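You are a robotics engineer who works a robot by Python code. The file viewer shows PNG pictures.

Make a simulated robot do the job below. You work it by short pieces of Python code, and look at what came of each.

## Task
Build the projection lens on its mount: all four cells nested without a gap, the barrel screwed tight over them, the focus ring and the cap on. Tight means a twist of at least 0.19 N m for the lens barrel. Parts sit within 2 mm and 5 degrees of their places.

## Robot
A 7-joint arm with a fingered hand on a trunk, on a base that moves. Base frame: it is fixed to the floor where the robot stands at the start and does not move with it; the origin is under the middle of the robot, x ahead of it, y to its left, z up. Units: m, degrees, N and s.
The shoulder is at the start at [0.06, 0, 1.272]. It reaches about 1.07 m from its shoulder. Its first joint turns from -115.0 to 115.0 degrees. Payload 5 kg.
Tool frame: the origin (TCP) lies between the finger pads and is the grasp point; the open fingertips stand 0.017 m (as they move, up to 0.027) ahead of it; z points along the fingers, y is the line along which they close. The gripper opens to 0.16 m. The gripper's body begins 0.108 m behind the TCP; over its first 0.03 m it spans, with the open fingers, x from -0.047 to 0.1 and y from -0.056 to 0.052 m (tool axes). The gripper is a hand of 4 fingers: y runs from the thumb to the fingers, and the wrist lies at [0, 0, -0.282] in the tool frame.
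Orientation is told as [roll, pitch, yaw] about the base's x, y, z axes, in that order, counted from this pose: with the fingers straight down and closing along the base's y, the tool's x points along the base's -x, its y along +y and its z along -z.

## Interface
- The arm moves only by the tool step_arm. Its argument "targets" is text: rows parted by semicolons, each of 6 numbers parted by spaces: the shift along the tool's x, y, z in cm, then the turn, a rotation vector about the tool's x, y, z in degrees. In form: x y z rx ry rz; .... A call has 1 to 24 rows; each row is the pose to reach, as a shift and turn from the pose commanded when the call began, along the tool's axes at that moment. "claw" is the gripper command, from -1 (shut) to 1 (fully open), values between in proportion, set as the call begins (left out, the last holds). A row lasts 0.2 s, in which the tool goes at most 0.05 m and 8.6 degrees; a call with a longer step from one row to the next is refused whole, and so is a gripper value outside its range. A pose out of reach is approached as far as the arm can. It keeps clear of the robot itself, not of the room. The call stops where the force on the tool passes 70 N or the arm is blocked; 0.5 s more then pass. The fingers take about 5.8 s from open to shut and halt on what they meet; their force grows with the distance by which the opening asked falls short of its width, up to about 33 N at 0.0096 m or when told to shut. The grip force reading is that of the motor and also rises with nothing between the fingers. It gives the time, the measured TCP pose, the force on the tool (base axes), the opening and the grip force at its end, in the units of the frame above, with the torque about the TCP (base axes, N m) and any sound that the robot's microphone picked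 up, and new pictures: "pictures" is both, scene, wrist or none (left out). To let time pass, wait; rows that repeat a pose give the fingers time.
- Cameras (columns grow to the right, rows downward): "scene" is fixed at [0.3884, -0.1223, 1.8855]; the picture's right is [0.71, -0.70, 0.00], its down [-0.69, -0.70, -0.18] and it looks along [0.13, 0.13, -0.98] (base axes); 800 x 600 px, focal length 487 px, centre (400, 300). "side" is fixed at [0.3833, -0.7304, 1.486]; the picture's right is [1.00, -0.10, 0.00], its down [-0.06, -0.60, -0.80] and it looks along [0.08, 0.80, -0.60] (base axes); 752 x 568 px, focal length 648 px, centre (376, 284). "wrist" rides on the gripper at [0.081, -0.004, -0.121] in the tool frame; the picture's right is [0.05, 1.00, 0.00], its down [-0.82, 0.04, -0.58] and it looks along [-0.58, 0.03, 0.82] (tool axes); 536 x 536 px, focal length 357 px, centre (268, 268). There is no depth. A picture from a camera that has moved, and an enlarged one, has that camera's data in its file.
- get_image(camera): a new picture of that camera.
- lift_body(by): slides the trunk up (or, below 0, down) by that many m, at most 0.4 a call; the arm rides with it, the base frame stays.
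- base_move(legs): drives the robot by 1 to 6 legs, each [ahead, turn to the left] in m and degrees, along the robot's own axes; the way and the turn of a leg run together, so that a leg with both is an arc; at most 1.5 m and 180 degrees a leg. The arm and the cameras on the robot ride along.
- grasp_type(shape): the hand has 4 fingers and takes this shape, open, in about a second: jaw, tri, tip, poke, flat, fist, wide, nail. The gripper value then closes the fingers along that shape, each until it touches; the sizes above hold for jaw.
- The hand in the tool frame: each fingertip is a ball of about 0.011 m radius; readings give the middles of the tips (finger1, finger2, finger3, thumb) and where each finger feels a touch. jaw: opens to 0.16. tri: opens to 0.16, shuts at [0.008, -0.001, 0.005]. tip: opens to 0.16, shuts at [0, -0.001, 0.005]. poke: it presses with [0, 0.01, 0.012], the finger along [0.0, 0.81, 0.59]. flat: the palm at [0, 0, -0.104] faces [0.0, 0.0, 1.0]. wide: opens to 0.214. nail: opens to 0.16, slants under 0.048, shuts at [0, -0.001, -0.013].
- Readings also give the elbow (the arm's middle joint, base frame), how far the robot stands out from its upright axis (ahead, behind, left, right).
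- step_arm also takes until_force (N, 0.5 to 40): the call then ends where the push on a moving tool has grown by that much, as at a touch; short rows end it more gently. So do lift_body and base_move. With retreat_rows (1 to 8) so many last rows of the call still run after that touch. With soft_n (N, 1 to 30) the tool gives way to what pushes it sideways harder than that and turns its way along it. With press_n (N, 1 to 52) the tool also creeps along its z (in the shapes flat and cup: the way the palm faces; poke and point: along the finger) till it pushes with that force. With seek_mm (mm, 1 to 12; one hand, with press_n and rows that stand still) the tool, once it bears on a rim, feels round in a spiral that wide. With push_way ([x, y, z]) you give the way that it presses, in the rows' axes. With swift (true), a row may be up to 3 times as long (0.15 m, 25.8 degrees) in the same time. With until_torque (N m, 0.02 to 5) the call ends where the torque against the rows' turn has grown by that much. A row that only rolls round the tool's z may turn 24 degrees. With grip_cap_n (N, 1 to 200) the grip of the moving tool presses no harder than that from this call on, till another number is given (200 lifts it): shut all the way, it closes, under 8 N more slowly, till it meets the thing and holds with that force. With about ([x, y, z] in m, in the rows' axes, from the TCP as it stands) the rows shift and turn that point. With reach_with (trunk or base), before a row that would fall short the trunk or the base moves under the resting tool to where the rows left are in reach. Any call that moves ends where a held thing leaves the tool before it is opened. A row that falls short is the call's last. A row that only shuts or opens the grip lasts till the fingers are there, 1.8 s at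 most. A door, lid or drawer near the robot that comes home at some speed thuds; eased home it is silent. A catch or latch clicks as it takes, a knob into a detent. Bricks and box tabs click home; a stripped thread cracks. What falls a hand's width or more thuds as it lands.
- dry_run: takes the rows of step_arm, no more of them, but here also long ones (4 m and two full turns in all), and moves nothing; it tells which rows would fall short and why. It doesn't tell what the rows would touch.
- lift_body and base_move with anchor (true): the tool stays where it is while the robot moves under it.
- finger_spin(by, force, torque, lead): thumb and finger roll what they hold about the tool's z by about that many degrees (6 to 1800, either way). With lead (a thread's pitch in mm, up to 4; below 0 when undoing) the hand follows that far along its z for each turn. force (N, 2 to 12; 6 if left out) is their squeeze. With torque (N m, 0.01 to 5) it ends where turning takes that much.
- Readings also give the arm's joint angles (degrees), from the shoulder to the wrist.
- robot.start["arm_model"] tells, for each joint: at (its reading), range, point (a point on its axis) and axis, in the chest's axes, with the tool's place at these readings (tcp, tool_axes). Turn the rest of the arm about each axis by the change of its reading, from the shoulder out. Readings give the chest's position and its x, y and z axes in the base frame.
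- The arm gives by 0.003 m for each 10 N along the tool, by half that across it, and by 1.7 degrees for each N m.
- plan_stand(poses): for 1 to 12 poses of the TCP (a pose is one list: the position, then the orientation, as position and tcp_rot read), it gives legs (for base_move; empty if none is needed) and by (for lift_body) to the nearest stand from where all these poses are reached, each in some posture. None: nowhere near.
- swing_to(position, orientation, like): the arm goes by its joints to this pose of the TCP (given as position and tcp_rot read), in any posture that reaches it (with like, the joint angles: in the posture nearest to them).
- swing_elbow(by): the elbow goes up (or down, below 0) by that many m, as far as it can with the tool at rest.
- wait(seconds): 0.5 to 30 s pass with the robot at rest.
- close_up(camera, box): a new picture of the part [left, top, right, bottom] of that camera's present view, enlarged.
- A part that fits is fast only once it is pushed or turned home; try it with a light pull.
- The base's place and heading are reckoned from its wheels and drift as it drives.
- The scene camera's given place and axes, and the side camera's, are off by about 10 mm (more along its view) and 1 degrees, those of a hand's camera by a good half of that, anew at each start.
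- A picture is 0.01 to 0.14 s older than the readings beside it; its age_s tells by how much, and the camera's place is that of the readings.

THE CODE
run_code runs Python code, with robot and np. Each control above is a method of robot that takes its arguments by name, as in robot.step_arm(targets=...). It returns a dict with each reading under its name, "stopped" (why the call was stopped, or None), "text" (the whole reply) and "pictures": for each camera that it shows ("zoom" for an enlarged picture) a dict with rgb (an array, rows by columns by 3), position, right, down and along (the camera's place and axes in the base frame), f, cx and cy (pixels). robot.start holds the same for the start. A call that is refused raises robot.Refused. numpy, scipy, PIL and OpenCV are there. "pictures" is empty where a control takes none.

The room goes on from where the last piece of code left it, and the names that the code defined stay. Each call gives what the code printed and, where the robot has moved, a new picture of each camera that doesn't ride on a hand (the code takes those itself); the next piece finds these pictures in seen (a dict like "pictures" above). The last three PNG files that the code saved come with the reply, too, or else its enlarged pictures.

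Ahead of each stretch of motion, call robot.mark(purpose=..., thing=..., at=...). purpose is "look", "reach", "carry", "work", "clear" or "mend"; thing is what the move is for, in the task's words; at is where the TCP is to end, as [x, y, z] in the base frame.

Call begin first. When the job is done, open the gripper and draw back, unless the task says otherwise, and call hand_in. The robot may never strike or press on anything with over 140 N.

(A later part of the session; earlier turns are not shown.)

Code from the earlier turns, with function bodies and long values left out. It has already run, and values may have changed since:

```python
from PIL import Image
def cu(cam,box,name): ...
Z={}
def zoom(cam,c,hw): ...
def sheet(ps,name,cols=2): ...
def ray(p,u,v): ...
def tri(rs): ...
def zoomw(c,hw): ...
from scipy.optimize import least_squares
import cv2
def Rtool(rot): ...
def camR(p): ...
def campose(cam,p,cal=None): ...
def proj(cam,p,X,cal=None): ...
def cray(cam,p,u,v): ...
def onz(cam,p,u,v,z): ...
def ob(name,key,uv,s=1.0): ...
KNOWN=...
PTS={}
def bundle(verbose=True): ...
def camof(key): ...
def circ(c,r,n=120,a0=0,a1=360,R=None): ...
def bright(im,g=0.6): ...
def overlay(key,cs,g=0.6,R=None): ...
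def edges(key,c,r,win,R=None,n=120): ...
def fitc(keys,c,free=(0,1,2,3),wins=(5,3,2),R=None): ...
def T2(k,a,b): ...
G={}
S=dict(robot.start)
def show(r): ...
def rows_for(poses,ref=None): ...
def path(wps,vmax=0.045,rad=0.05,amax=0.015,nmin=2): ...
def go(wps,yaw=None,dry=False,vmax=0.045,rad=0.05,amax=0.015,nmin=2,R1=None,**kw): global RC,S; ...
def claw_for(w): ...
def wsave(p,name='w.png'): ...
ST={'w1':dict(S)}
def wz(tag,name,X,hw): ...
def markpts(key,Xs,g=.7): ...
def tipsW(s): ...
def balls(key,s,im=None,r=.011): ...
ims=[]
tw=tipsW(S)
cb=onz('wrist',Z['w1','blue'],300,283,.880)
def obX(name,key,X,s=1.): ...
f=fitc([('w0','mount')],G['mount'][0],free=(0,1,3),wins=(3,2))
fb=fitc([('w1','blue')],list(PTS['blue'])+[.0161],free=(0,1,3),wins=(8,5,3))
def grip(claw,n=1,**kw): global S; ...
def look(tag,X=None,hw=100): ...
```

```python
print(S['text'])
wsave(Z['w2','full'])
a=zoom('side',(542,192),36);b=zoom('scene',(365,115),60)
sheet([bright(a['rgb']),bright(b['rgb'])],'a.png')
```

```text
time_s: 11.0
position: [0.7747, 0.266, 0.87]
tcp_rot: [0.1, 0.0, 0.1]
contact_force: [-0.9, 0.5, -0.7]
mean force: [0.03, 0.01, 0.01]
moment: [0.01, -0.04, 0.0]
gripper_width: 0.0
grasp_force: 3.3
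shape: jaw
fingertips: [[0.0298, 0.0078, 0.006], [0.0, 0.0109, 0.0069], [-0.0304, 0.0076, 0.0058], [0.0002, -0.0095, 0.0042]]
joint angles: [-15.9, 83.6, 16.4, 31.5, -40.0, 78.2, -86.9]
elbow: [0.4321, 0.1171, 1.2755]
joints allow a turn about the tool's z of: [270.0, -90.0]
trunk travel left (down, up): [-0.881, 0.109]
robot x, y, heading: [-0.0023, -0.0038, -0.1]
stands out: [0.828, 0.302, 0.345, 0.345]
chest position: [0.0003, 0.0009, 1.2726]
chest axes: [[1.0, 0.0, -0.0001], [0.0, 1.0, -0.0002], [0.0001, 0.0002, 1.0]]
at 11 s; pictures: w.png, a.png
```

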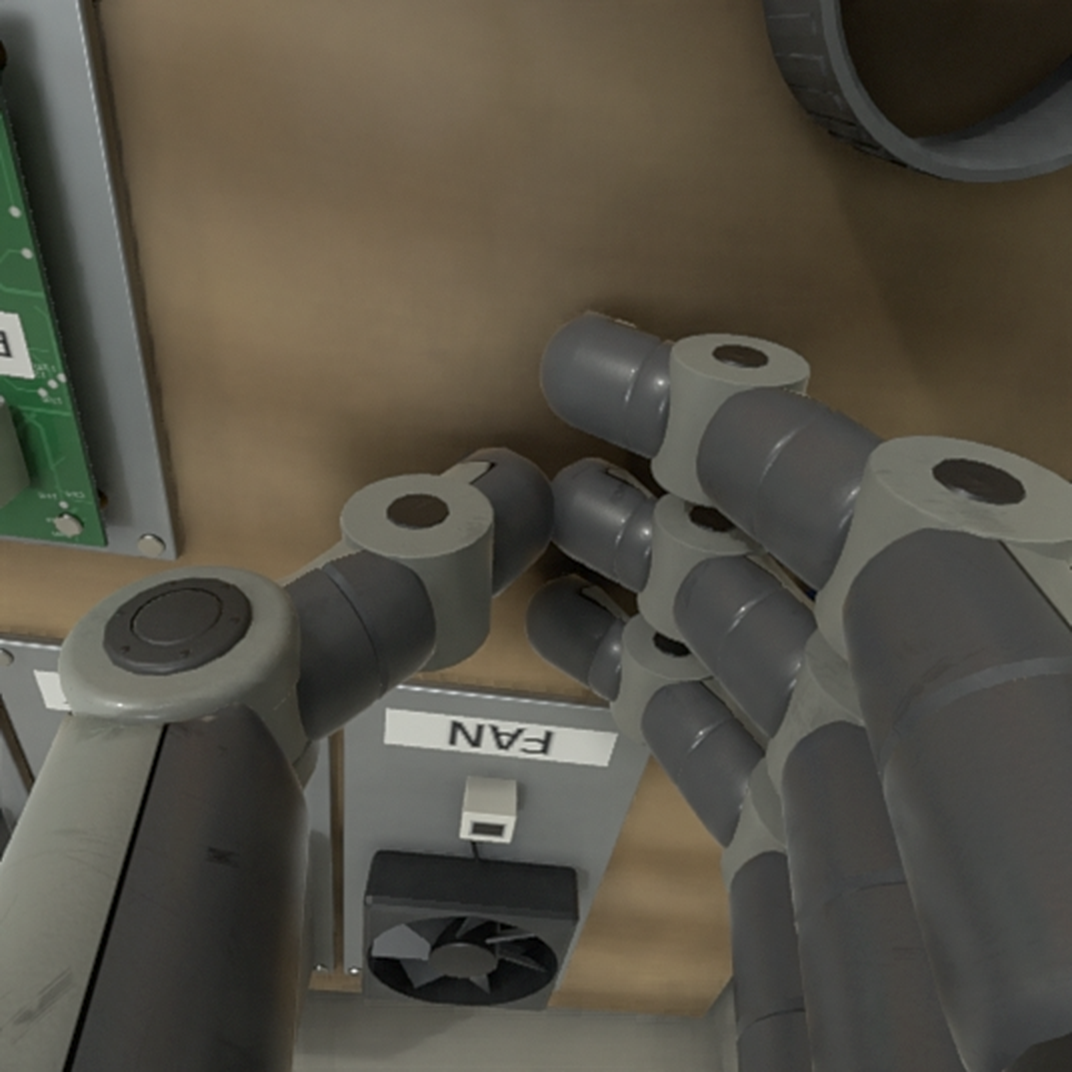

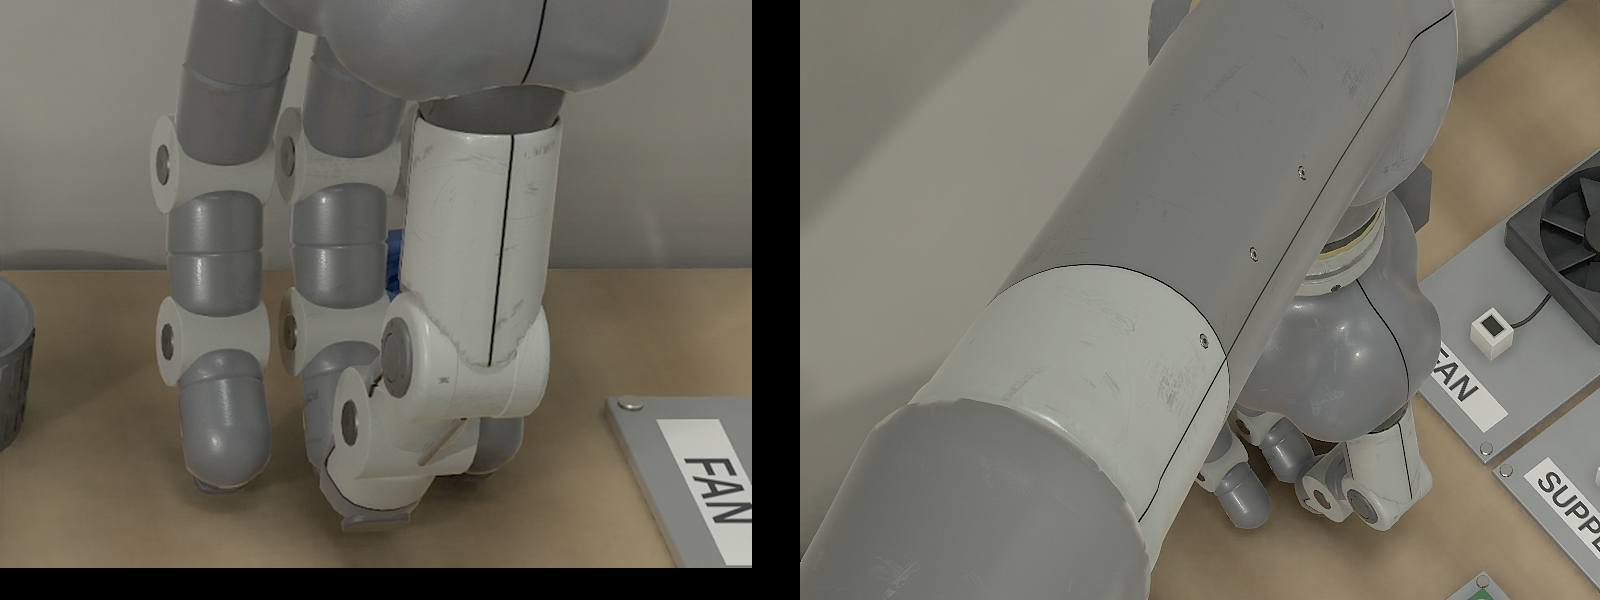

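```python
print(onz('side',a,395,230,.8703))
Z['side','sl']=a
c=[0.7746+0.036,0.2659+0.083,0.8703]
Image.fromarray(overlay(('side','sl'),[c+[.0225],c+[.0161]])).save('a.png')
print('table end',[onz('side',a,u,v,.853) for u,v in[(100,270),(700,268)]])
p=robot.start['pictures']['scene']
for u in[(178,383),(325,270)]:print('wall foot',onz('scene',p,*u,0.))
p=robot.start['pictures']['side']
# hand outline at the start, in the plane y of the hand
def ony(cam,p,u,v,y):
    o,d=cray(cam,p,u,v);return o+d*(y-o[1])/d[1]
for n,u,y in[('box top near',(421,205),-.378),('box low near',(420,242),-.378),('box top far',(418,192),-.348),('palm',(398,235),-.363),('cam',(160,235),-.363),('flange',(368,160),-.363),('wrist',(378,90),-.363),('wrist',(257,90),-.363)]:
    print(n,ony('side',p,*u,y)-np.array(robot.start['position']))
```

```text
[0.8134 0.3696 0.8703]
table end [array([0.7447, 0.3884, 0.853 ]), array([0.8964, 0.3722, 0.853 ])]
wall foot [-0.1431  0.4858  0.    ]
wall foot [0.5548 0.4085 0.    ]
box top near [ 0.0625 -0.0151  0.1622]
box low near [ 0.0628 -0.0151  0.1344]
box top far [0.0653 0.0149 0.1549]
palm [ 0.0501 -0.0001  0.1311]
cam [-0.1056 -0.0001  0.1421]
flange [ 0.0307 -0.0001  0.1877]
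wrist [ 0.0373 -0.0001  0.2318]
wrist [-0.0321 -0.0001  0.2349]
at 11 s; pictures: a.png
```

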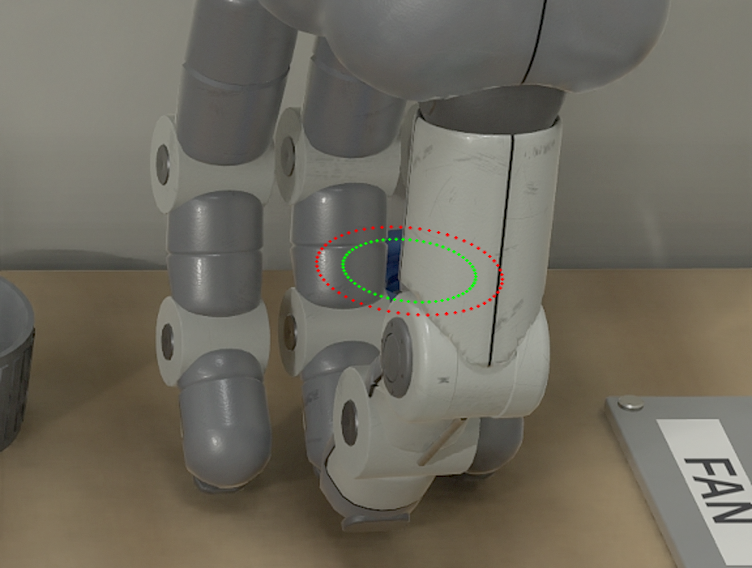

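```python
def ontoolx(cam,p,s,u,v,x):
    o,d=cray(cam,p,u,v);R=Rtool(s['tcp_rot']);o=R.T@(o-np.array(s['position']));d=R.T@d
    return o+d*(x-o[0])/d[0]
for n,t,u,x in[('closed DIP1','w2',(740,355),.0425),('closed PIP1','w2',(978,482),.043),('PIP1 rim','w2',(868,470),.042),('DIP rim','w2',(808,365),.042),('closed th IP','w2',(417,511),.014),('closed th MP','w2',(177,625),.016),('th MP rim','w2',(60,665),.014),('75 DIP1','w1',(972,378),.0425),('75 th IP','w1',(208,508),.014),('75 th MP','w1',(-28,662),.016)]:
    print(n,ontoolx('wrist',Z[t,'full'],ST[t],u[0]/2,u[1]/2,x))
print('side closed DIP',ontoolx('side',a,S,166,341,.0425),'PIP',ontoolx('side',a,S,162,163,.043))
p=seen['side']
```

```text
closed DIP1 [ 0.0425  0.0283 -0.0161]
closed PIP1 [ 0.043   0.0465 -0.053 ]
PIP1 rim [ 0.042   0.0357 -0.0497]
DIP rim [ 0.042   0.0386 -0.0174]
closed th IP [ 0.014  -0.0216 -0.0207]
closed th MP [ 0.016  -0.0478 -0.0532]
th MP rim [ 0.014  -0.0601 -0.0591]
75 DIP1 [ 0.0425  0.0614 -0.0197]
75 th IP [ 0.014  -0.0559 -0.0215]
75 th MP [ 0.016  -0.0689 -0.0596]
side closed DIP [ 0.0425  0.028  -0.0162] PIP [ 0.043   0.0464 -0.0535]
at 11 s; pictures: none, as the robot has not moved
```

```python
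robot.mark(purpose='mend',thing='blue lens cell',at=[0.777,0.28,0.905])
go([[0.775,0.266,0.905],[0.777,0.28,0.905]],claw=claw_for(0.08),vmax=0.012,amax=0.005)
look('w3',np.array([.81,.347,.87]),90)
wsave(Z['w3','full'])
```

```text
{'stopped': None, 'time_s': 12.6, 'position': [0.778, 0.2798, 0.905], 'tcp_rot': [0.1, 0.0, 0.1], 'contact_force': [0.6, -0.1, -0.1], 'moment': [0.0, 0.03, -0.03], 'gripper_width': 0.0794, 'grasp_force': 0.1, 'shape': 'jaw', 'fingertips': [[0.0299, 0.049, 0.0068], [0.0004, 0.0505, 0.0062], [-0.0299, 0.051, 0.0059], [-0.0005, -0.0522, 0.0038]], 'joint angles': [-17.3, 82.1, 15.8, 29.0, -40.5, 82.9, -88.4], "joints allow a turn about the tool's z of": [270.0, -80.0], 'chest position': [0.0003, 0.0008, 1.2726]}
at 13 s; pictures: scene, side, a.png, w.png
```

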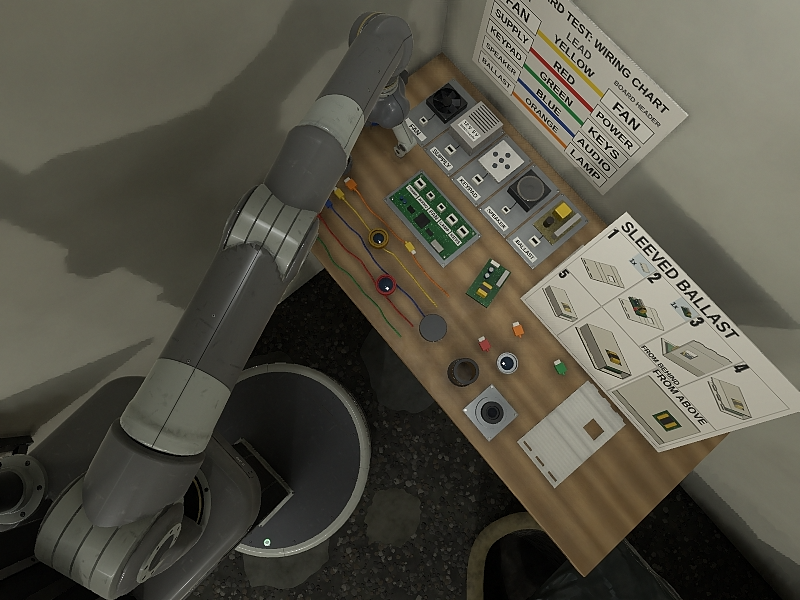

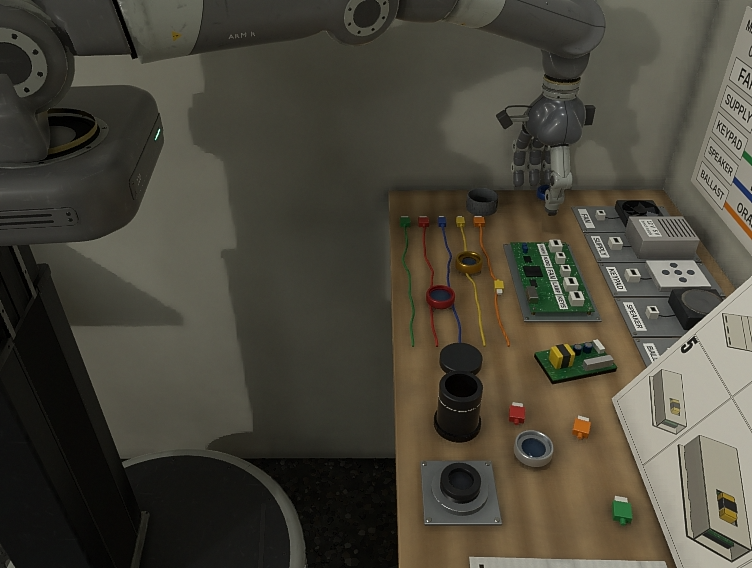

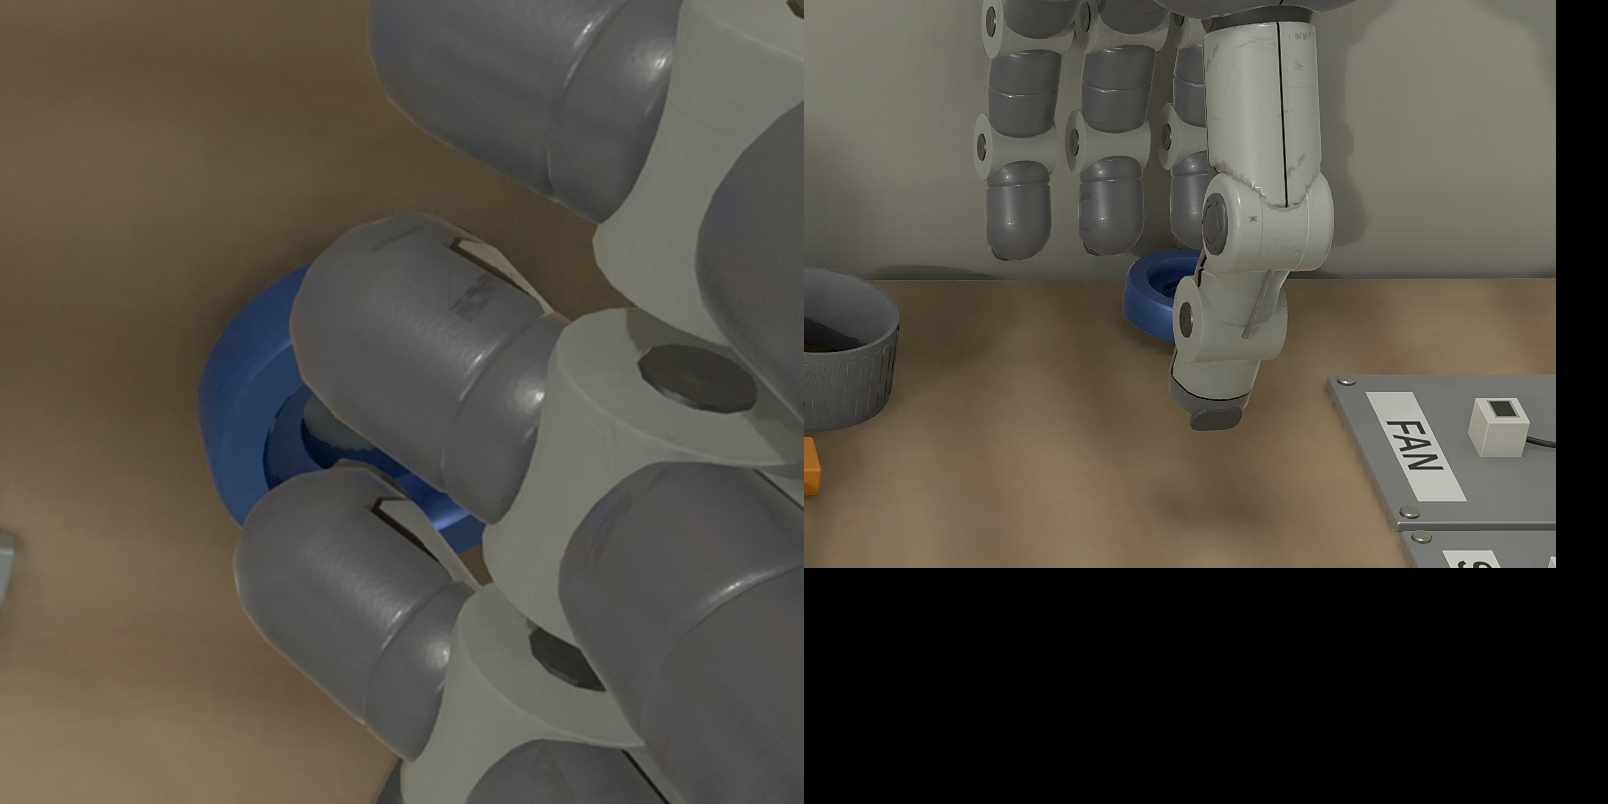

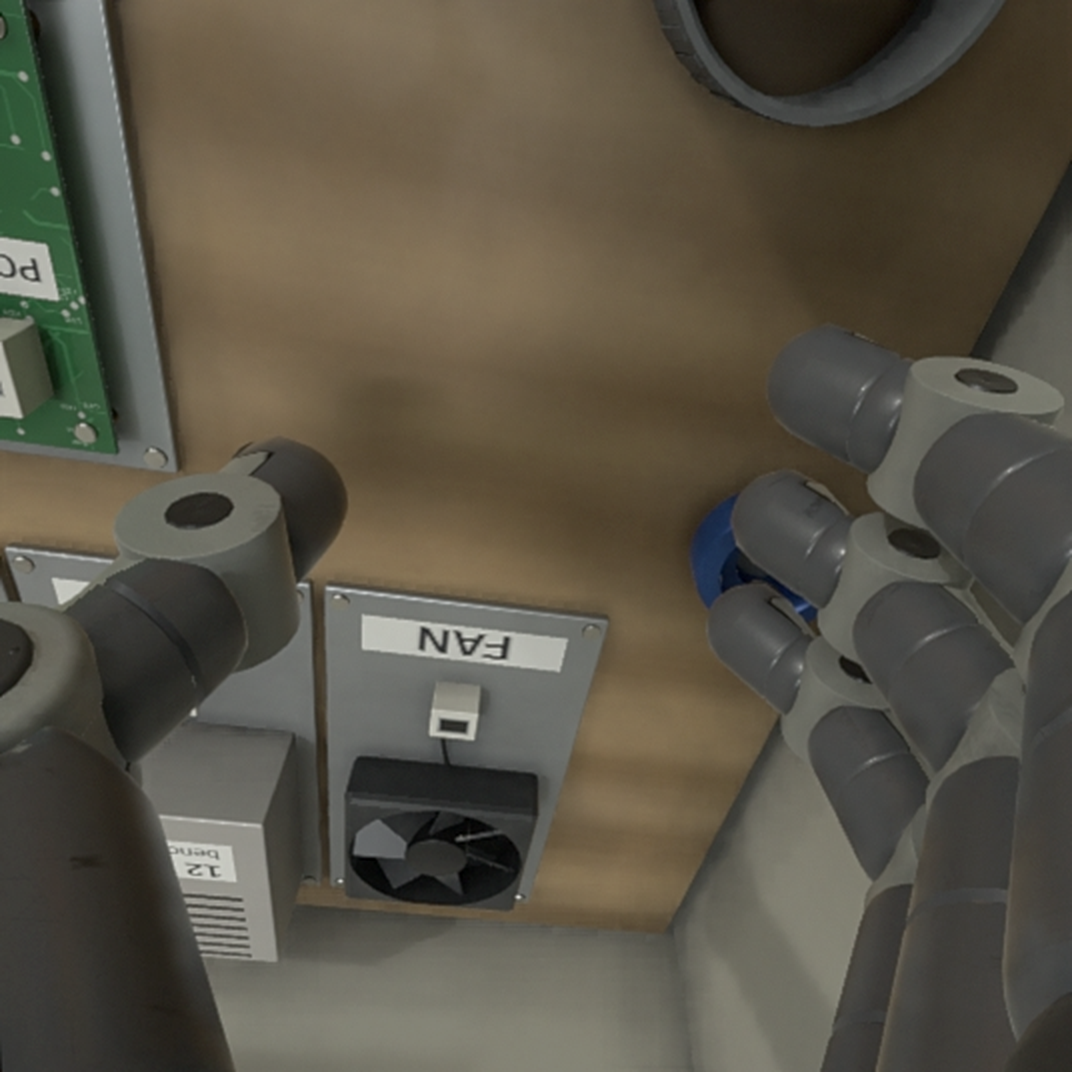

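```python
p=Z['w3','z']
P=np.array([onz('wrist',p,u/1.5,v/1.5,.8703) for u,v in[(300,388),(275,417),(264,460),(270,488),(440,529),(470,515)]])
s=least_squares(lambda c:np.linalg.norm(P[:,:2]-c,axis=1)-.0162,[.81,.347]);print(s.x,s.fun)
c=list(s.x)+[.8703];cb=np.array(c)
sheet([overlay(k,[c+[.0162],c+[.022]]) for k in[('w3','z'),('side','w3')]],'a.png')
t=cb+[-.03-.002,-.051-.004,.0125]
print(t)
go([t+[0,0,.012],t],dry=True)
```

```text
[0.8165 0.3478] [-0.0002  0.0001  0.     -0.     -0.0001  0.0001]
[0.7845 0.2928 0.8828]
3 would fall short: row 2, 3 (row 2: the arm is stretched; short by 0.005 m and 0.0 degrees; the last pose is in reach with the trunk moved by -0.05 m; with reach_with the robot looks for a place from which the rows are in reach)
fingertips at the last pose, as now bent (base frame): [[0.755, 0.343, 0.878], [0.785, 0.343, 0.878], [0.815, 0.344, 0.878], [0.785, 0.24, 0.88]]
at 13 s; pictures: scene, side, a.png
```

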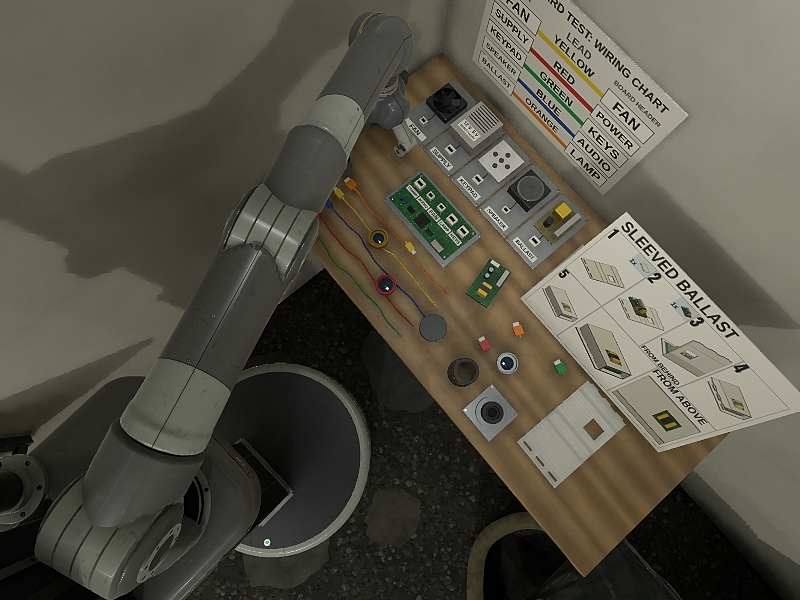

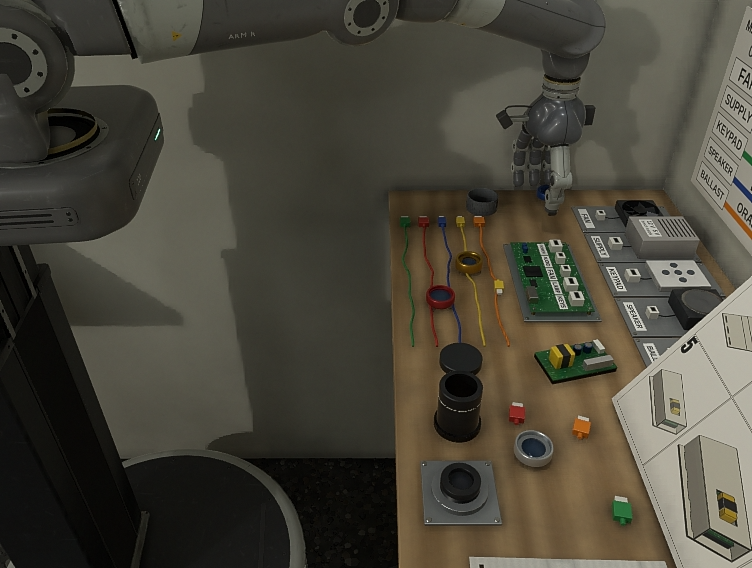

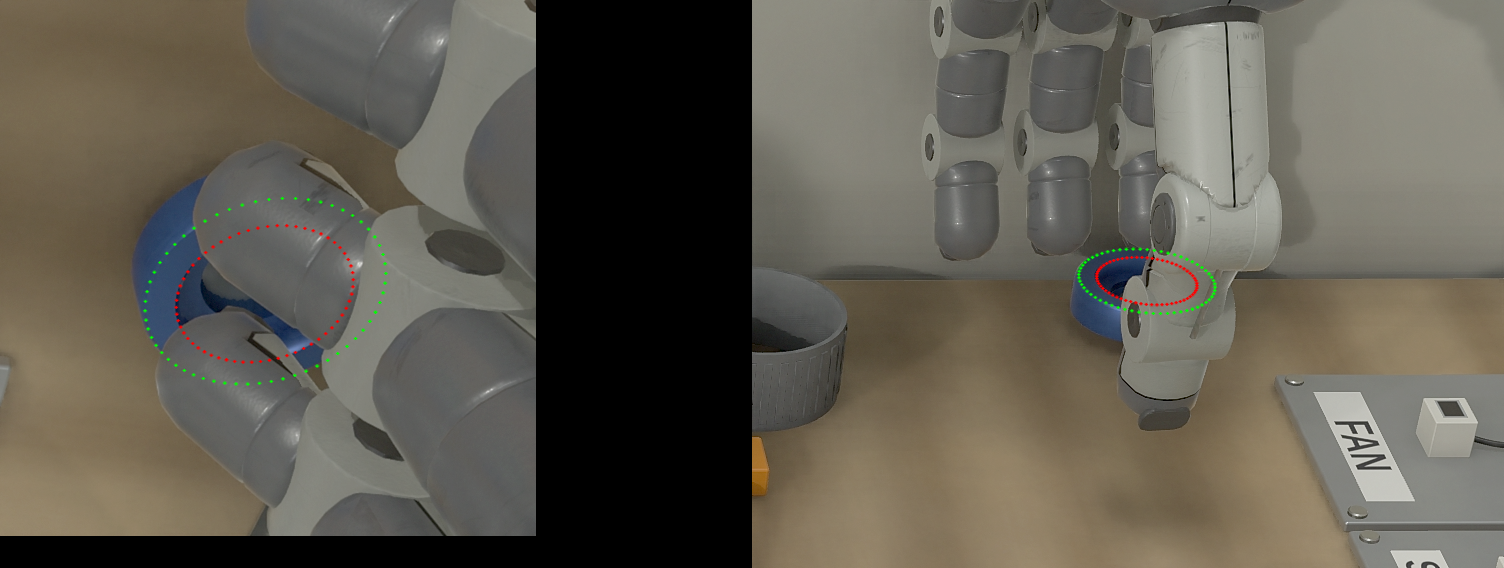

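```python
R4=Rtool([4,0,0])
t=cb+[-.002,-.004,.0065]-R4@np.array([-.03,.0505,.006])
print(t)
robot.mark(purpose='mend',thing='blue lens cell',at=t.round(4).tolist())
go([t+[0,0,.014],t],R1=R4,vmax=.008,amax=.004,until_force=3,reach_with='trunk')
look('w4',cb,90)
sheet([overlay(k,[c+[.0162],c+[.022]]) for k in[('w4','z'),('side','w4')]],'a.png')
print(tipsW(S))
```

```text
[0.7845 0.293  0.8793]
{'stopped': None, 'time_s': 14.5, 'position': [0.783, 0.2924, 0.8794], 'tcp_rot': [4.0, 0.1, -0.1], 'contact_force': [0.1, -1.2, -0.2], 'moment': [0.03, -0.03, 0.0], 'gripper_width': 0.0794, 'grasp_force': 0.1, 'shape': 'jaw', 'fingertips': [[0.0299, 0.049, 0.0068], [0.0004, 0.0505, 0.0062], [-0.0299, 0.051, 0.0059], [-0.0005, -0.0522, 0.0038]], 'joint angles': [-17.7, 88.5, 17.4, 19.9, -38.8, 84.3, -91.7], "joints allow a turn about the tool's z of": [270.0, -80.0], 'chest position': [0.0001, 0.0006, 1.2727]}
[[0.7532 0.3418 0.8761]
 [0.7827 0.3432 0.8767]
 [0.813  0.3436 0.877 ]
 [0.7834 0.2406 0.872 ]]
at 14 s; pictures: scene, side, a.png
```

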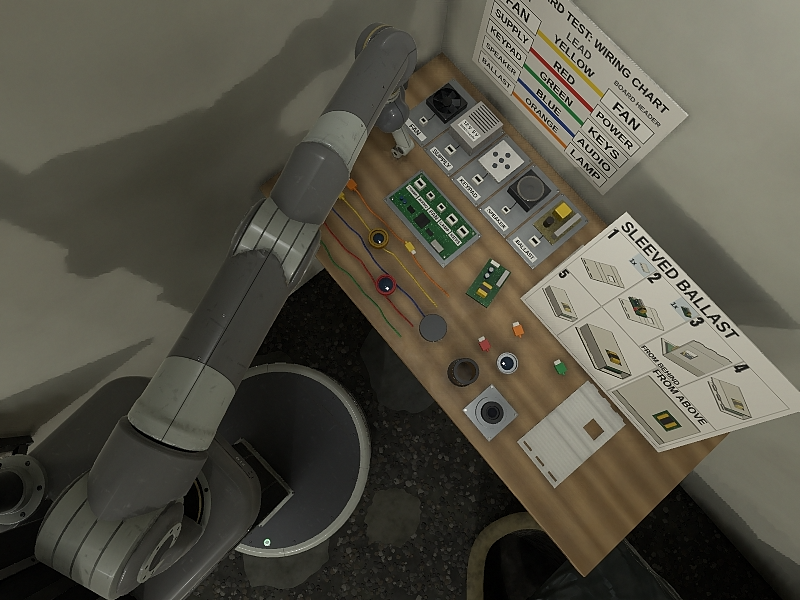

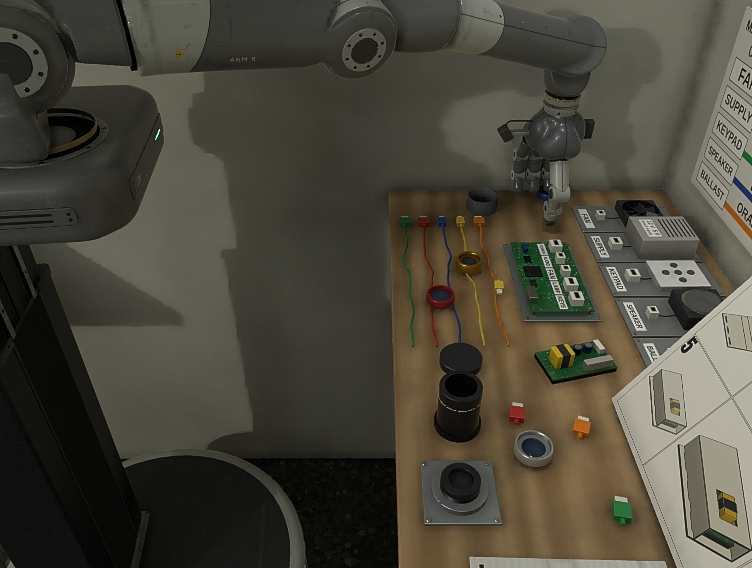

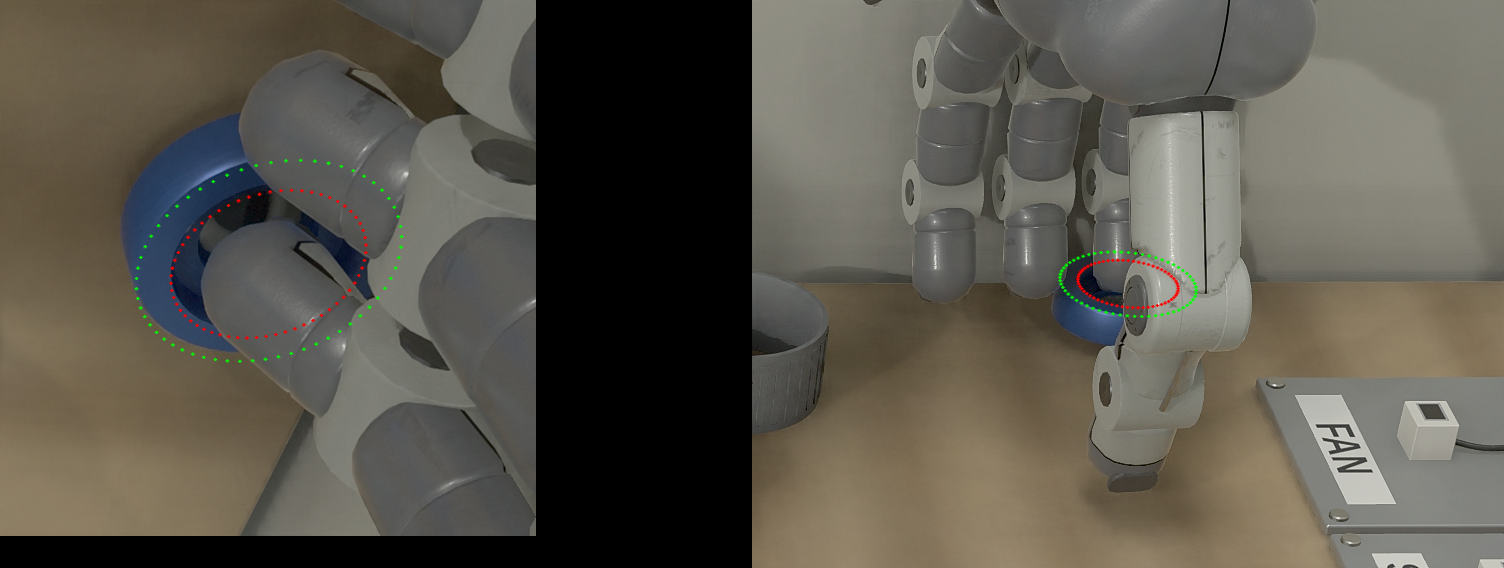

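```python
t=np.array(S['position'])+[-.035,-.052,0.0003]
robot.mark(purpose='mend',thing='blue lens cell',at=t.round(4).tolist())
go([t],vmax=.005,amax=.002,claw=claw_for(.062),until_force=6)
cb2=tipsW(S)[2]+[.004,.007,0];cb2[2]=.8703;c=list(cb2)
look('w5',cb2,90)
sheet([overlay(k,[c+[.0162],c+[.022]]) for k in[('w5','z'),('side','w5')]],'a.png')
print(tipsW(S))
```

```text
{'stopped': None, 'time_s': 17.9, 'position': [0.7489, 0.2405, 0.8797], 'tcp_rot': [4.0, 0.1, -0.1], 'contact_force': [-0.7, 0.6, 0.2], 'moment': [0.01, 0.0, 0.04], 'gripper_width': 0.0614, 'grasp_force': 0.1, 'shape': 'jaw', 'fingertips': [[0.0291, 0.0407, 0.0057], [0.0001, 0.0412, 0.0062], [-0.03, 0.0425, 0.0067], [-0.0003, -0.0448, 0.0047]], 'joint angles': [-8.4, 73.3, 21.0, 53.5, -37.5, 64.4, -81.3], "joints allow a turn about the tool's z of": [290.0, -100.0], 'chest position': [0.0002, 0.0011, 1.2726]}
[[0.7199 0.2815 0.8769]
 [0.7489 0.282  0.8764]
 [0.779  0.2833 0.8759]
 [0.7491 0.1961 0.8719]]
at 18 s; pictures: scene, side, a.png
```

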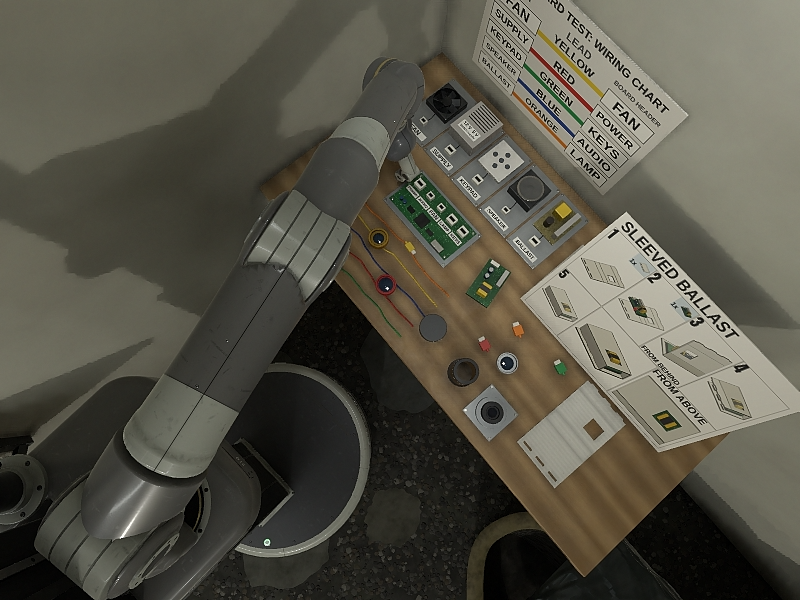

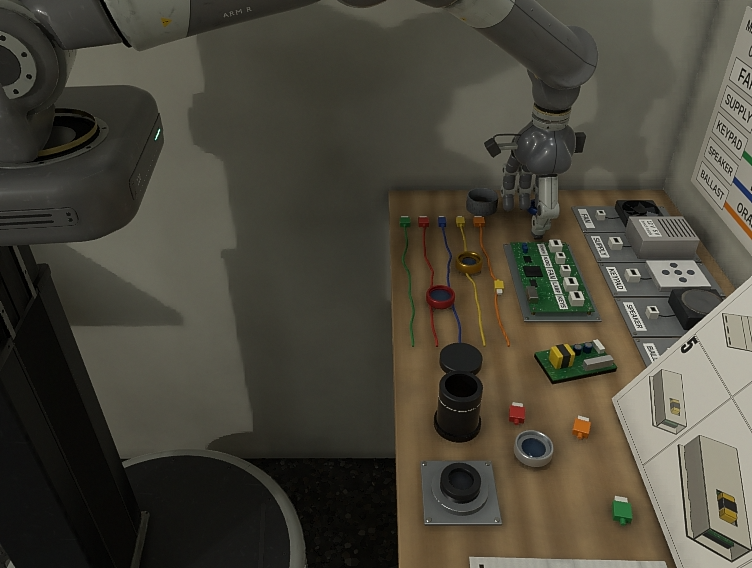

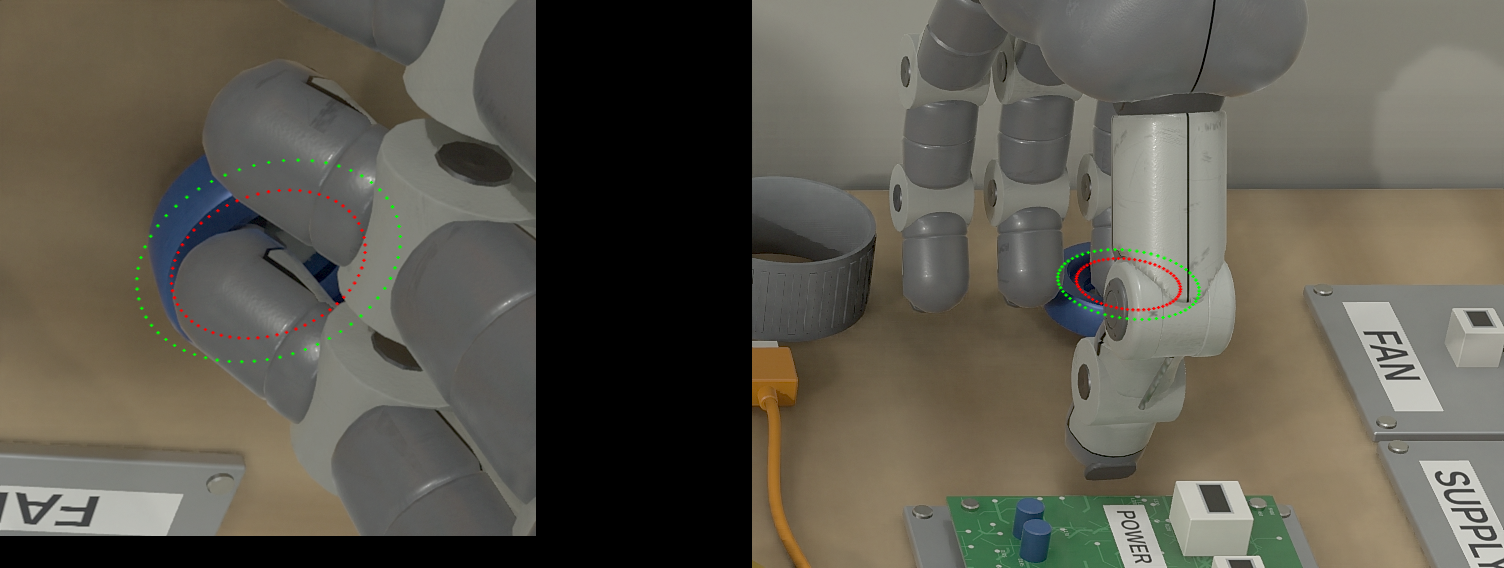

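```python
robot.mark(purpose='mend',thing='blue lens cell',at=[0.780,0.293,0.871])
p0=np.array(S['position'])
go([p0+[0.001,0.002,.022],[0.780,0.293,0.90]],yaw=0,vmax=.016,amax=.005,rad=.012,claw=claw_for(.07))
look('w6',cb2,100)
```

```text
{'stopped': None, 'time_s': 19.8, 'position': [0.7787, 0.2937, 0.9017], 'tcp_rot': [0.3, 0.1, -0.1], 'contact_force': [0.2, -0.6, -0.2], 'moment': [0.02, 0.0, -0.01], 'gripper_width': 0.0686, 'grasp_force': 0.0, 'shape': 'jaw', 'fingertips': [[0.03, 0.0452, 0.006], [0.0002, 0.0447, 0.0062], [-0.0303, 0.0446, 0.0059], [-0.0003, -0.0473, 0.0043]], 'joint angles': [-19.1, 86.5, 16.5, 20.8, -42.4, 87.3, -90.4], "joints allow a turn about the tool's z of": [270.0, -80.0], 'chest position': [0.0004, 0.0009, 1.2726]}
at 20 s; pictures: scene, side, a.png
```

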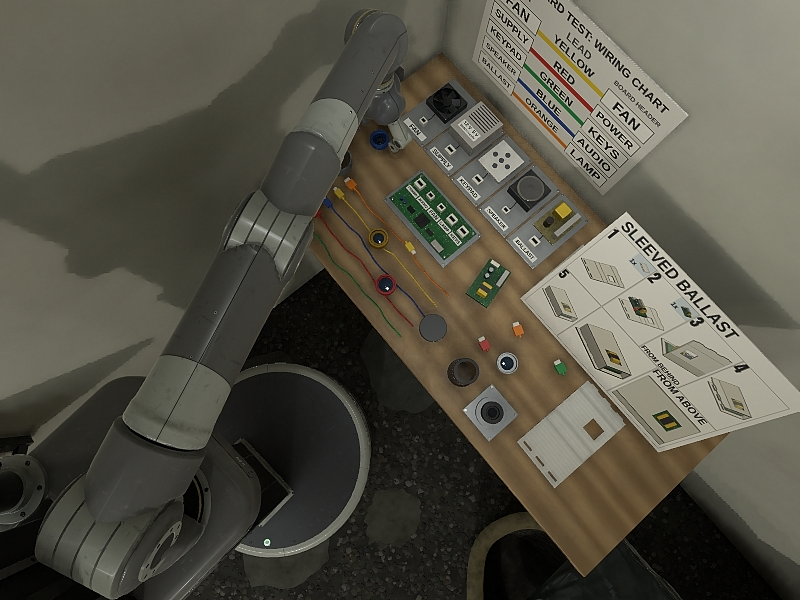

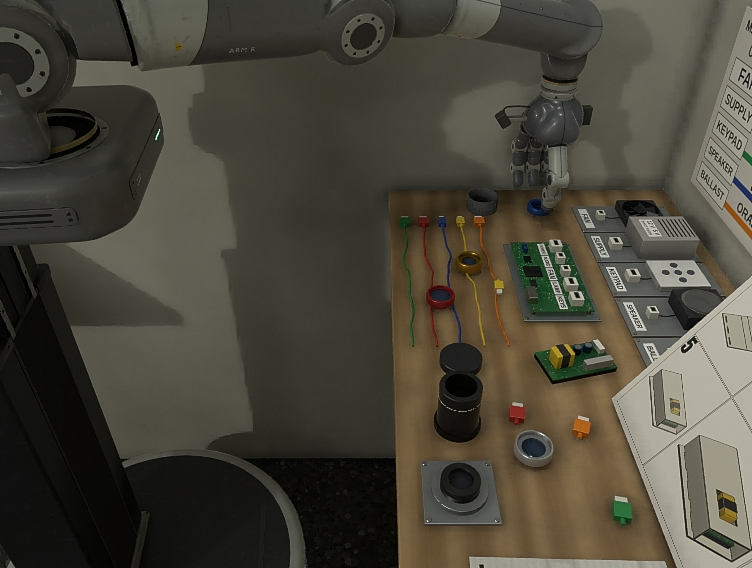

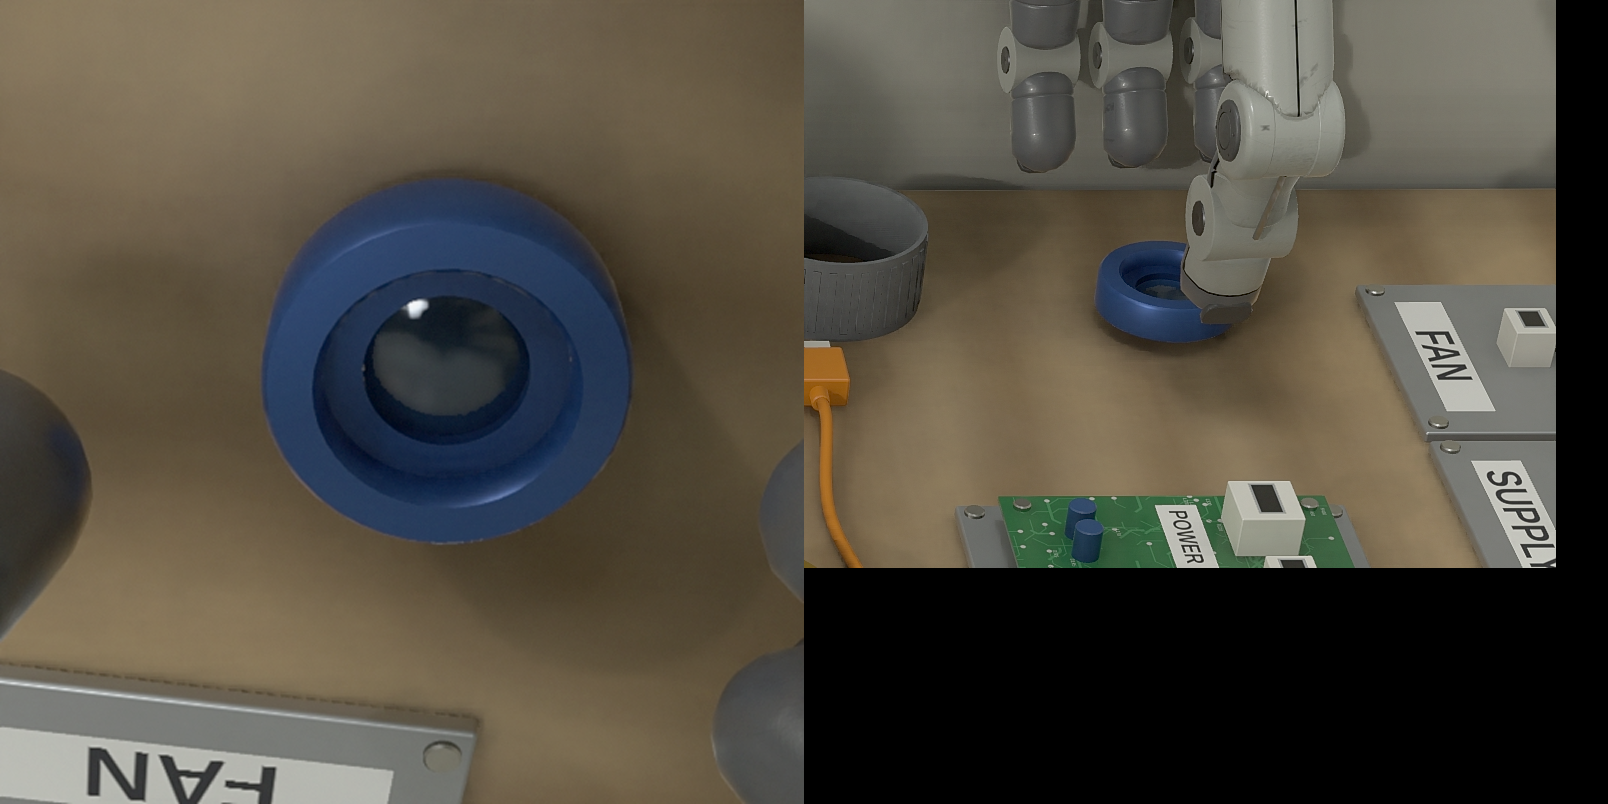

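```python
def meas(key,uv,z,r,free=(0,1,2),wins=(8,5,3)):
    c=onz(camof(key),Z[key],uv[0],uv[1],z)
    f=fitc([key],list(c)+[r],free=free,wins=wins);print(key,f);return f[0]
f=meas(('w6','z'),(447/1.5,388/1.5),.8703,.0162)
f=meas(('w6','z'),(447/1.5,388/1.5),.8703,.0162,free=(0,1,3))
print(onz('wrist',Z['w6','z'],442/1.5,757/1.5,.8579),PTS['t_fF'])
Z['scene','b2']=zoom('scene',(379,139),36);print(fitc([('scene','b2'),('side','w6')],f))
go([[f[0],f[1]+.001,.871]],dry=True,vmax=.01,amax=.005)
```

```text
('w6', 'z') (array([0.7816, 0.2958, 0.8705, 0.0162]), 0.13, 112)
('w6', 'z') (array([0.7817, 0.2958, 0.8703, 0.0162]), 0.13, 112)
[0.8524 0.2999 0.8579] [0.8525 0.3006 0.8579]
(array([0.7817, 0.2964, 0.8704, 0.0162]), 0.22, 173)
5 would fall short: row 3, 4, 5 (row 3: the arm is stretched; short by 0.011 m and 0.0 degrees; the last pose is in reach with the trunk moved by -0.05 m; with reach_with the robot looks for a place from which the rows are in reach)
fingertips at the last pose, as now bent (base frame): [[0.754, 0.342, 0.864], [0.784, 0.342, 0.864], [0.814, 0.342, 0.864], [0.784, 0.25, 0.866]]
at 20 s; pictures: scene, side, 074_zoom.png
```

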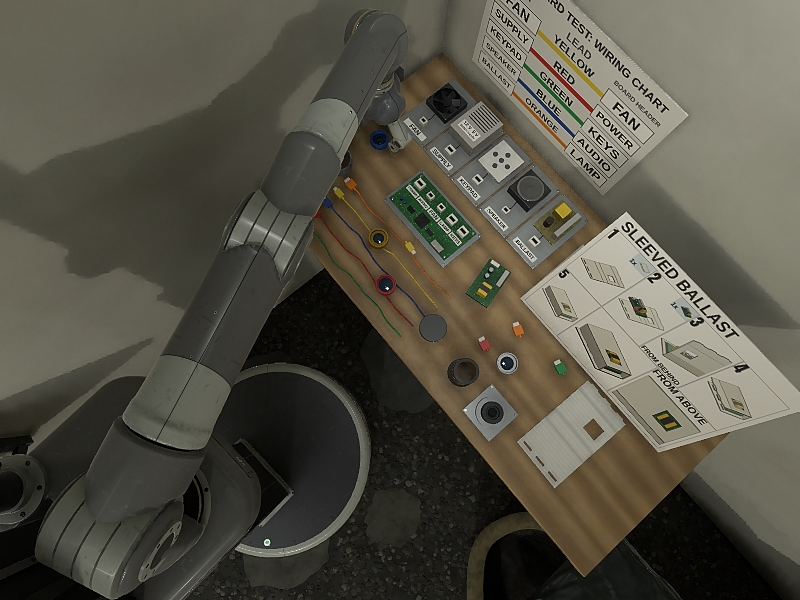

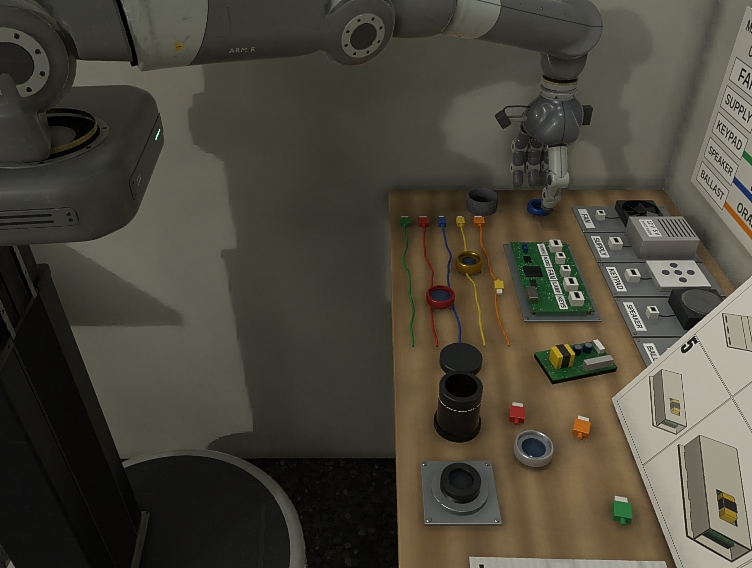

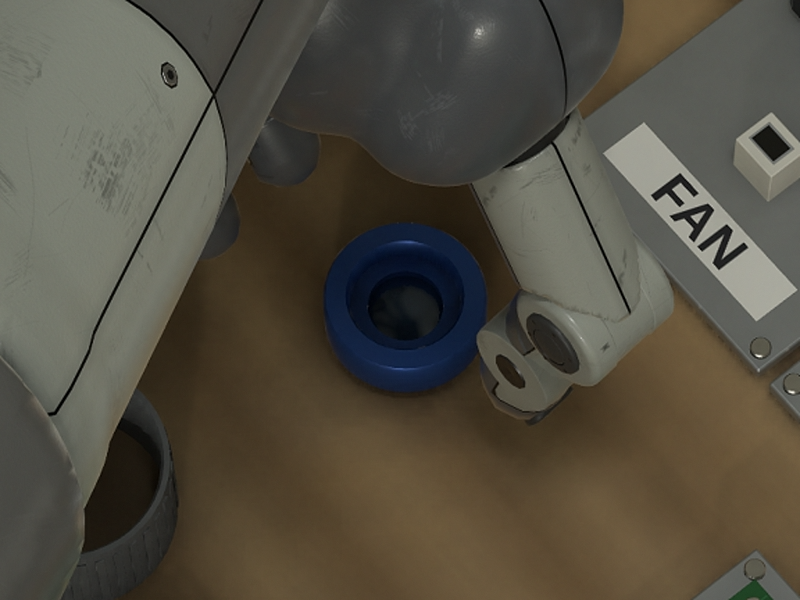

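```python
robot.mark(purpose='reach',thing='blue lens cell',at=[0.7817,0.2965,0.871])
go([[0.7797,0.2958,0.871]],vmax=.01,amax=.005,reach_with='trunk',until_force=4)
look('w7')
u=proj('wrist',Z['w7','z'],f[:3]);f7=meas(('w7','z'),u,.8703,.0162)
def intool(X,s=None):
    s=s or S;return Rtool(s['tcp_rot']).T@(np.array(X[:3])-np.array(s['position']))
print(intool(f7))
```

```text
{'stopped': None, 'time_s': 21.7, 'position': [0.7792, 0.2947, 0.8796], 'tcp_rot': [0.3, -0.2, -0.2], 'contact_force': [-0.6, -0.6, 0.3], 'moment': [-0.01, -0.01, -0.04], 'gripper_width': 0.0686, 'grasp_force': 0.1, 'shape': 'jaw', 'fingertips': [[0.03, 0.0452, 0.006], [0.0002, 0.0447, 0.0062], [-0.0303, 0.0446, 0.0059], [-0.0003, -0.0473, 0.0043]], 'joint angles': [-21.2, 95.0, 18.6, 6.3, -46.9, 94.1, -95.0], 'out of reach, approached as far as the arm can': 'row 4 (row 4: the arm is stretched; short by 0.008 m and 0.0 degrees)', "joints allow a turn about the tool's z of": [260.0, -80.0], 'moved under the tool (ahead, left, up)': [0.0, 0.0, 0.0], 'chest position': [0.0003, 0.0009, 1.2728]}
('w7', 'z') (array([0.7821, 0.2955, 0.871 , 0.0162]), 0.04, 113)
[-0.0028  0.0008  0.0087]
at 22 s; pictures: scene, side, a.png
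```

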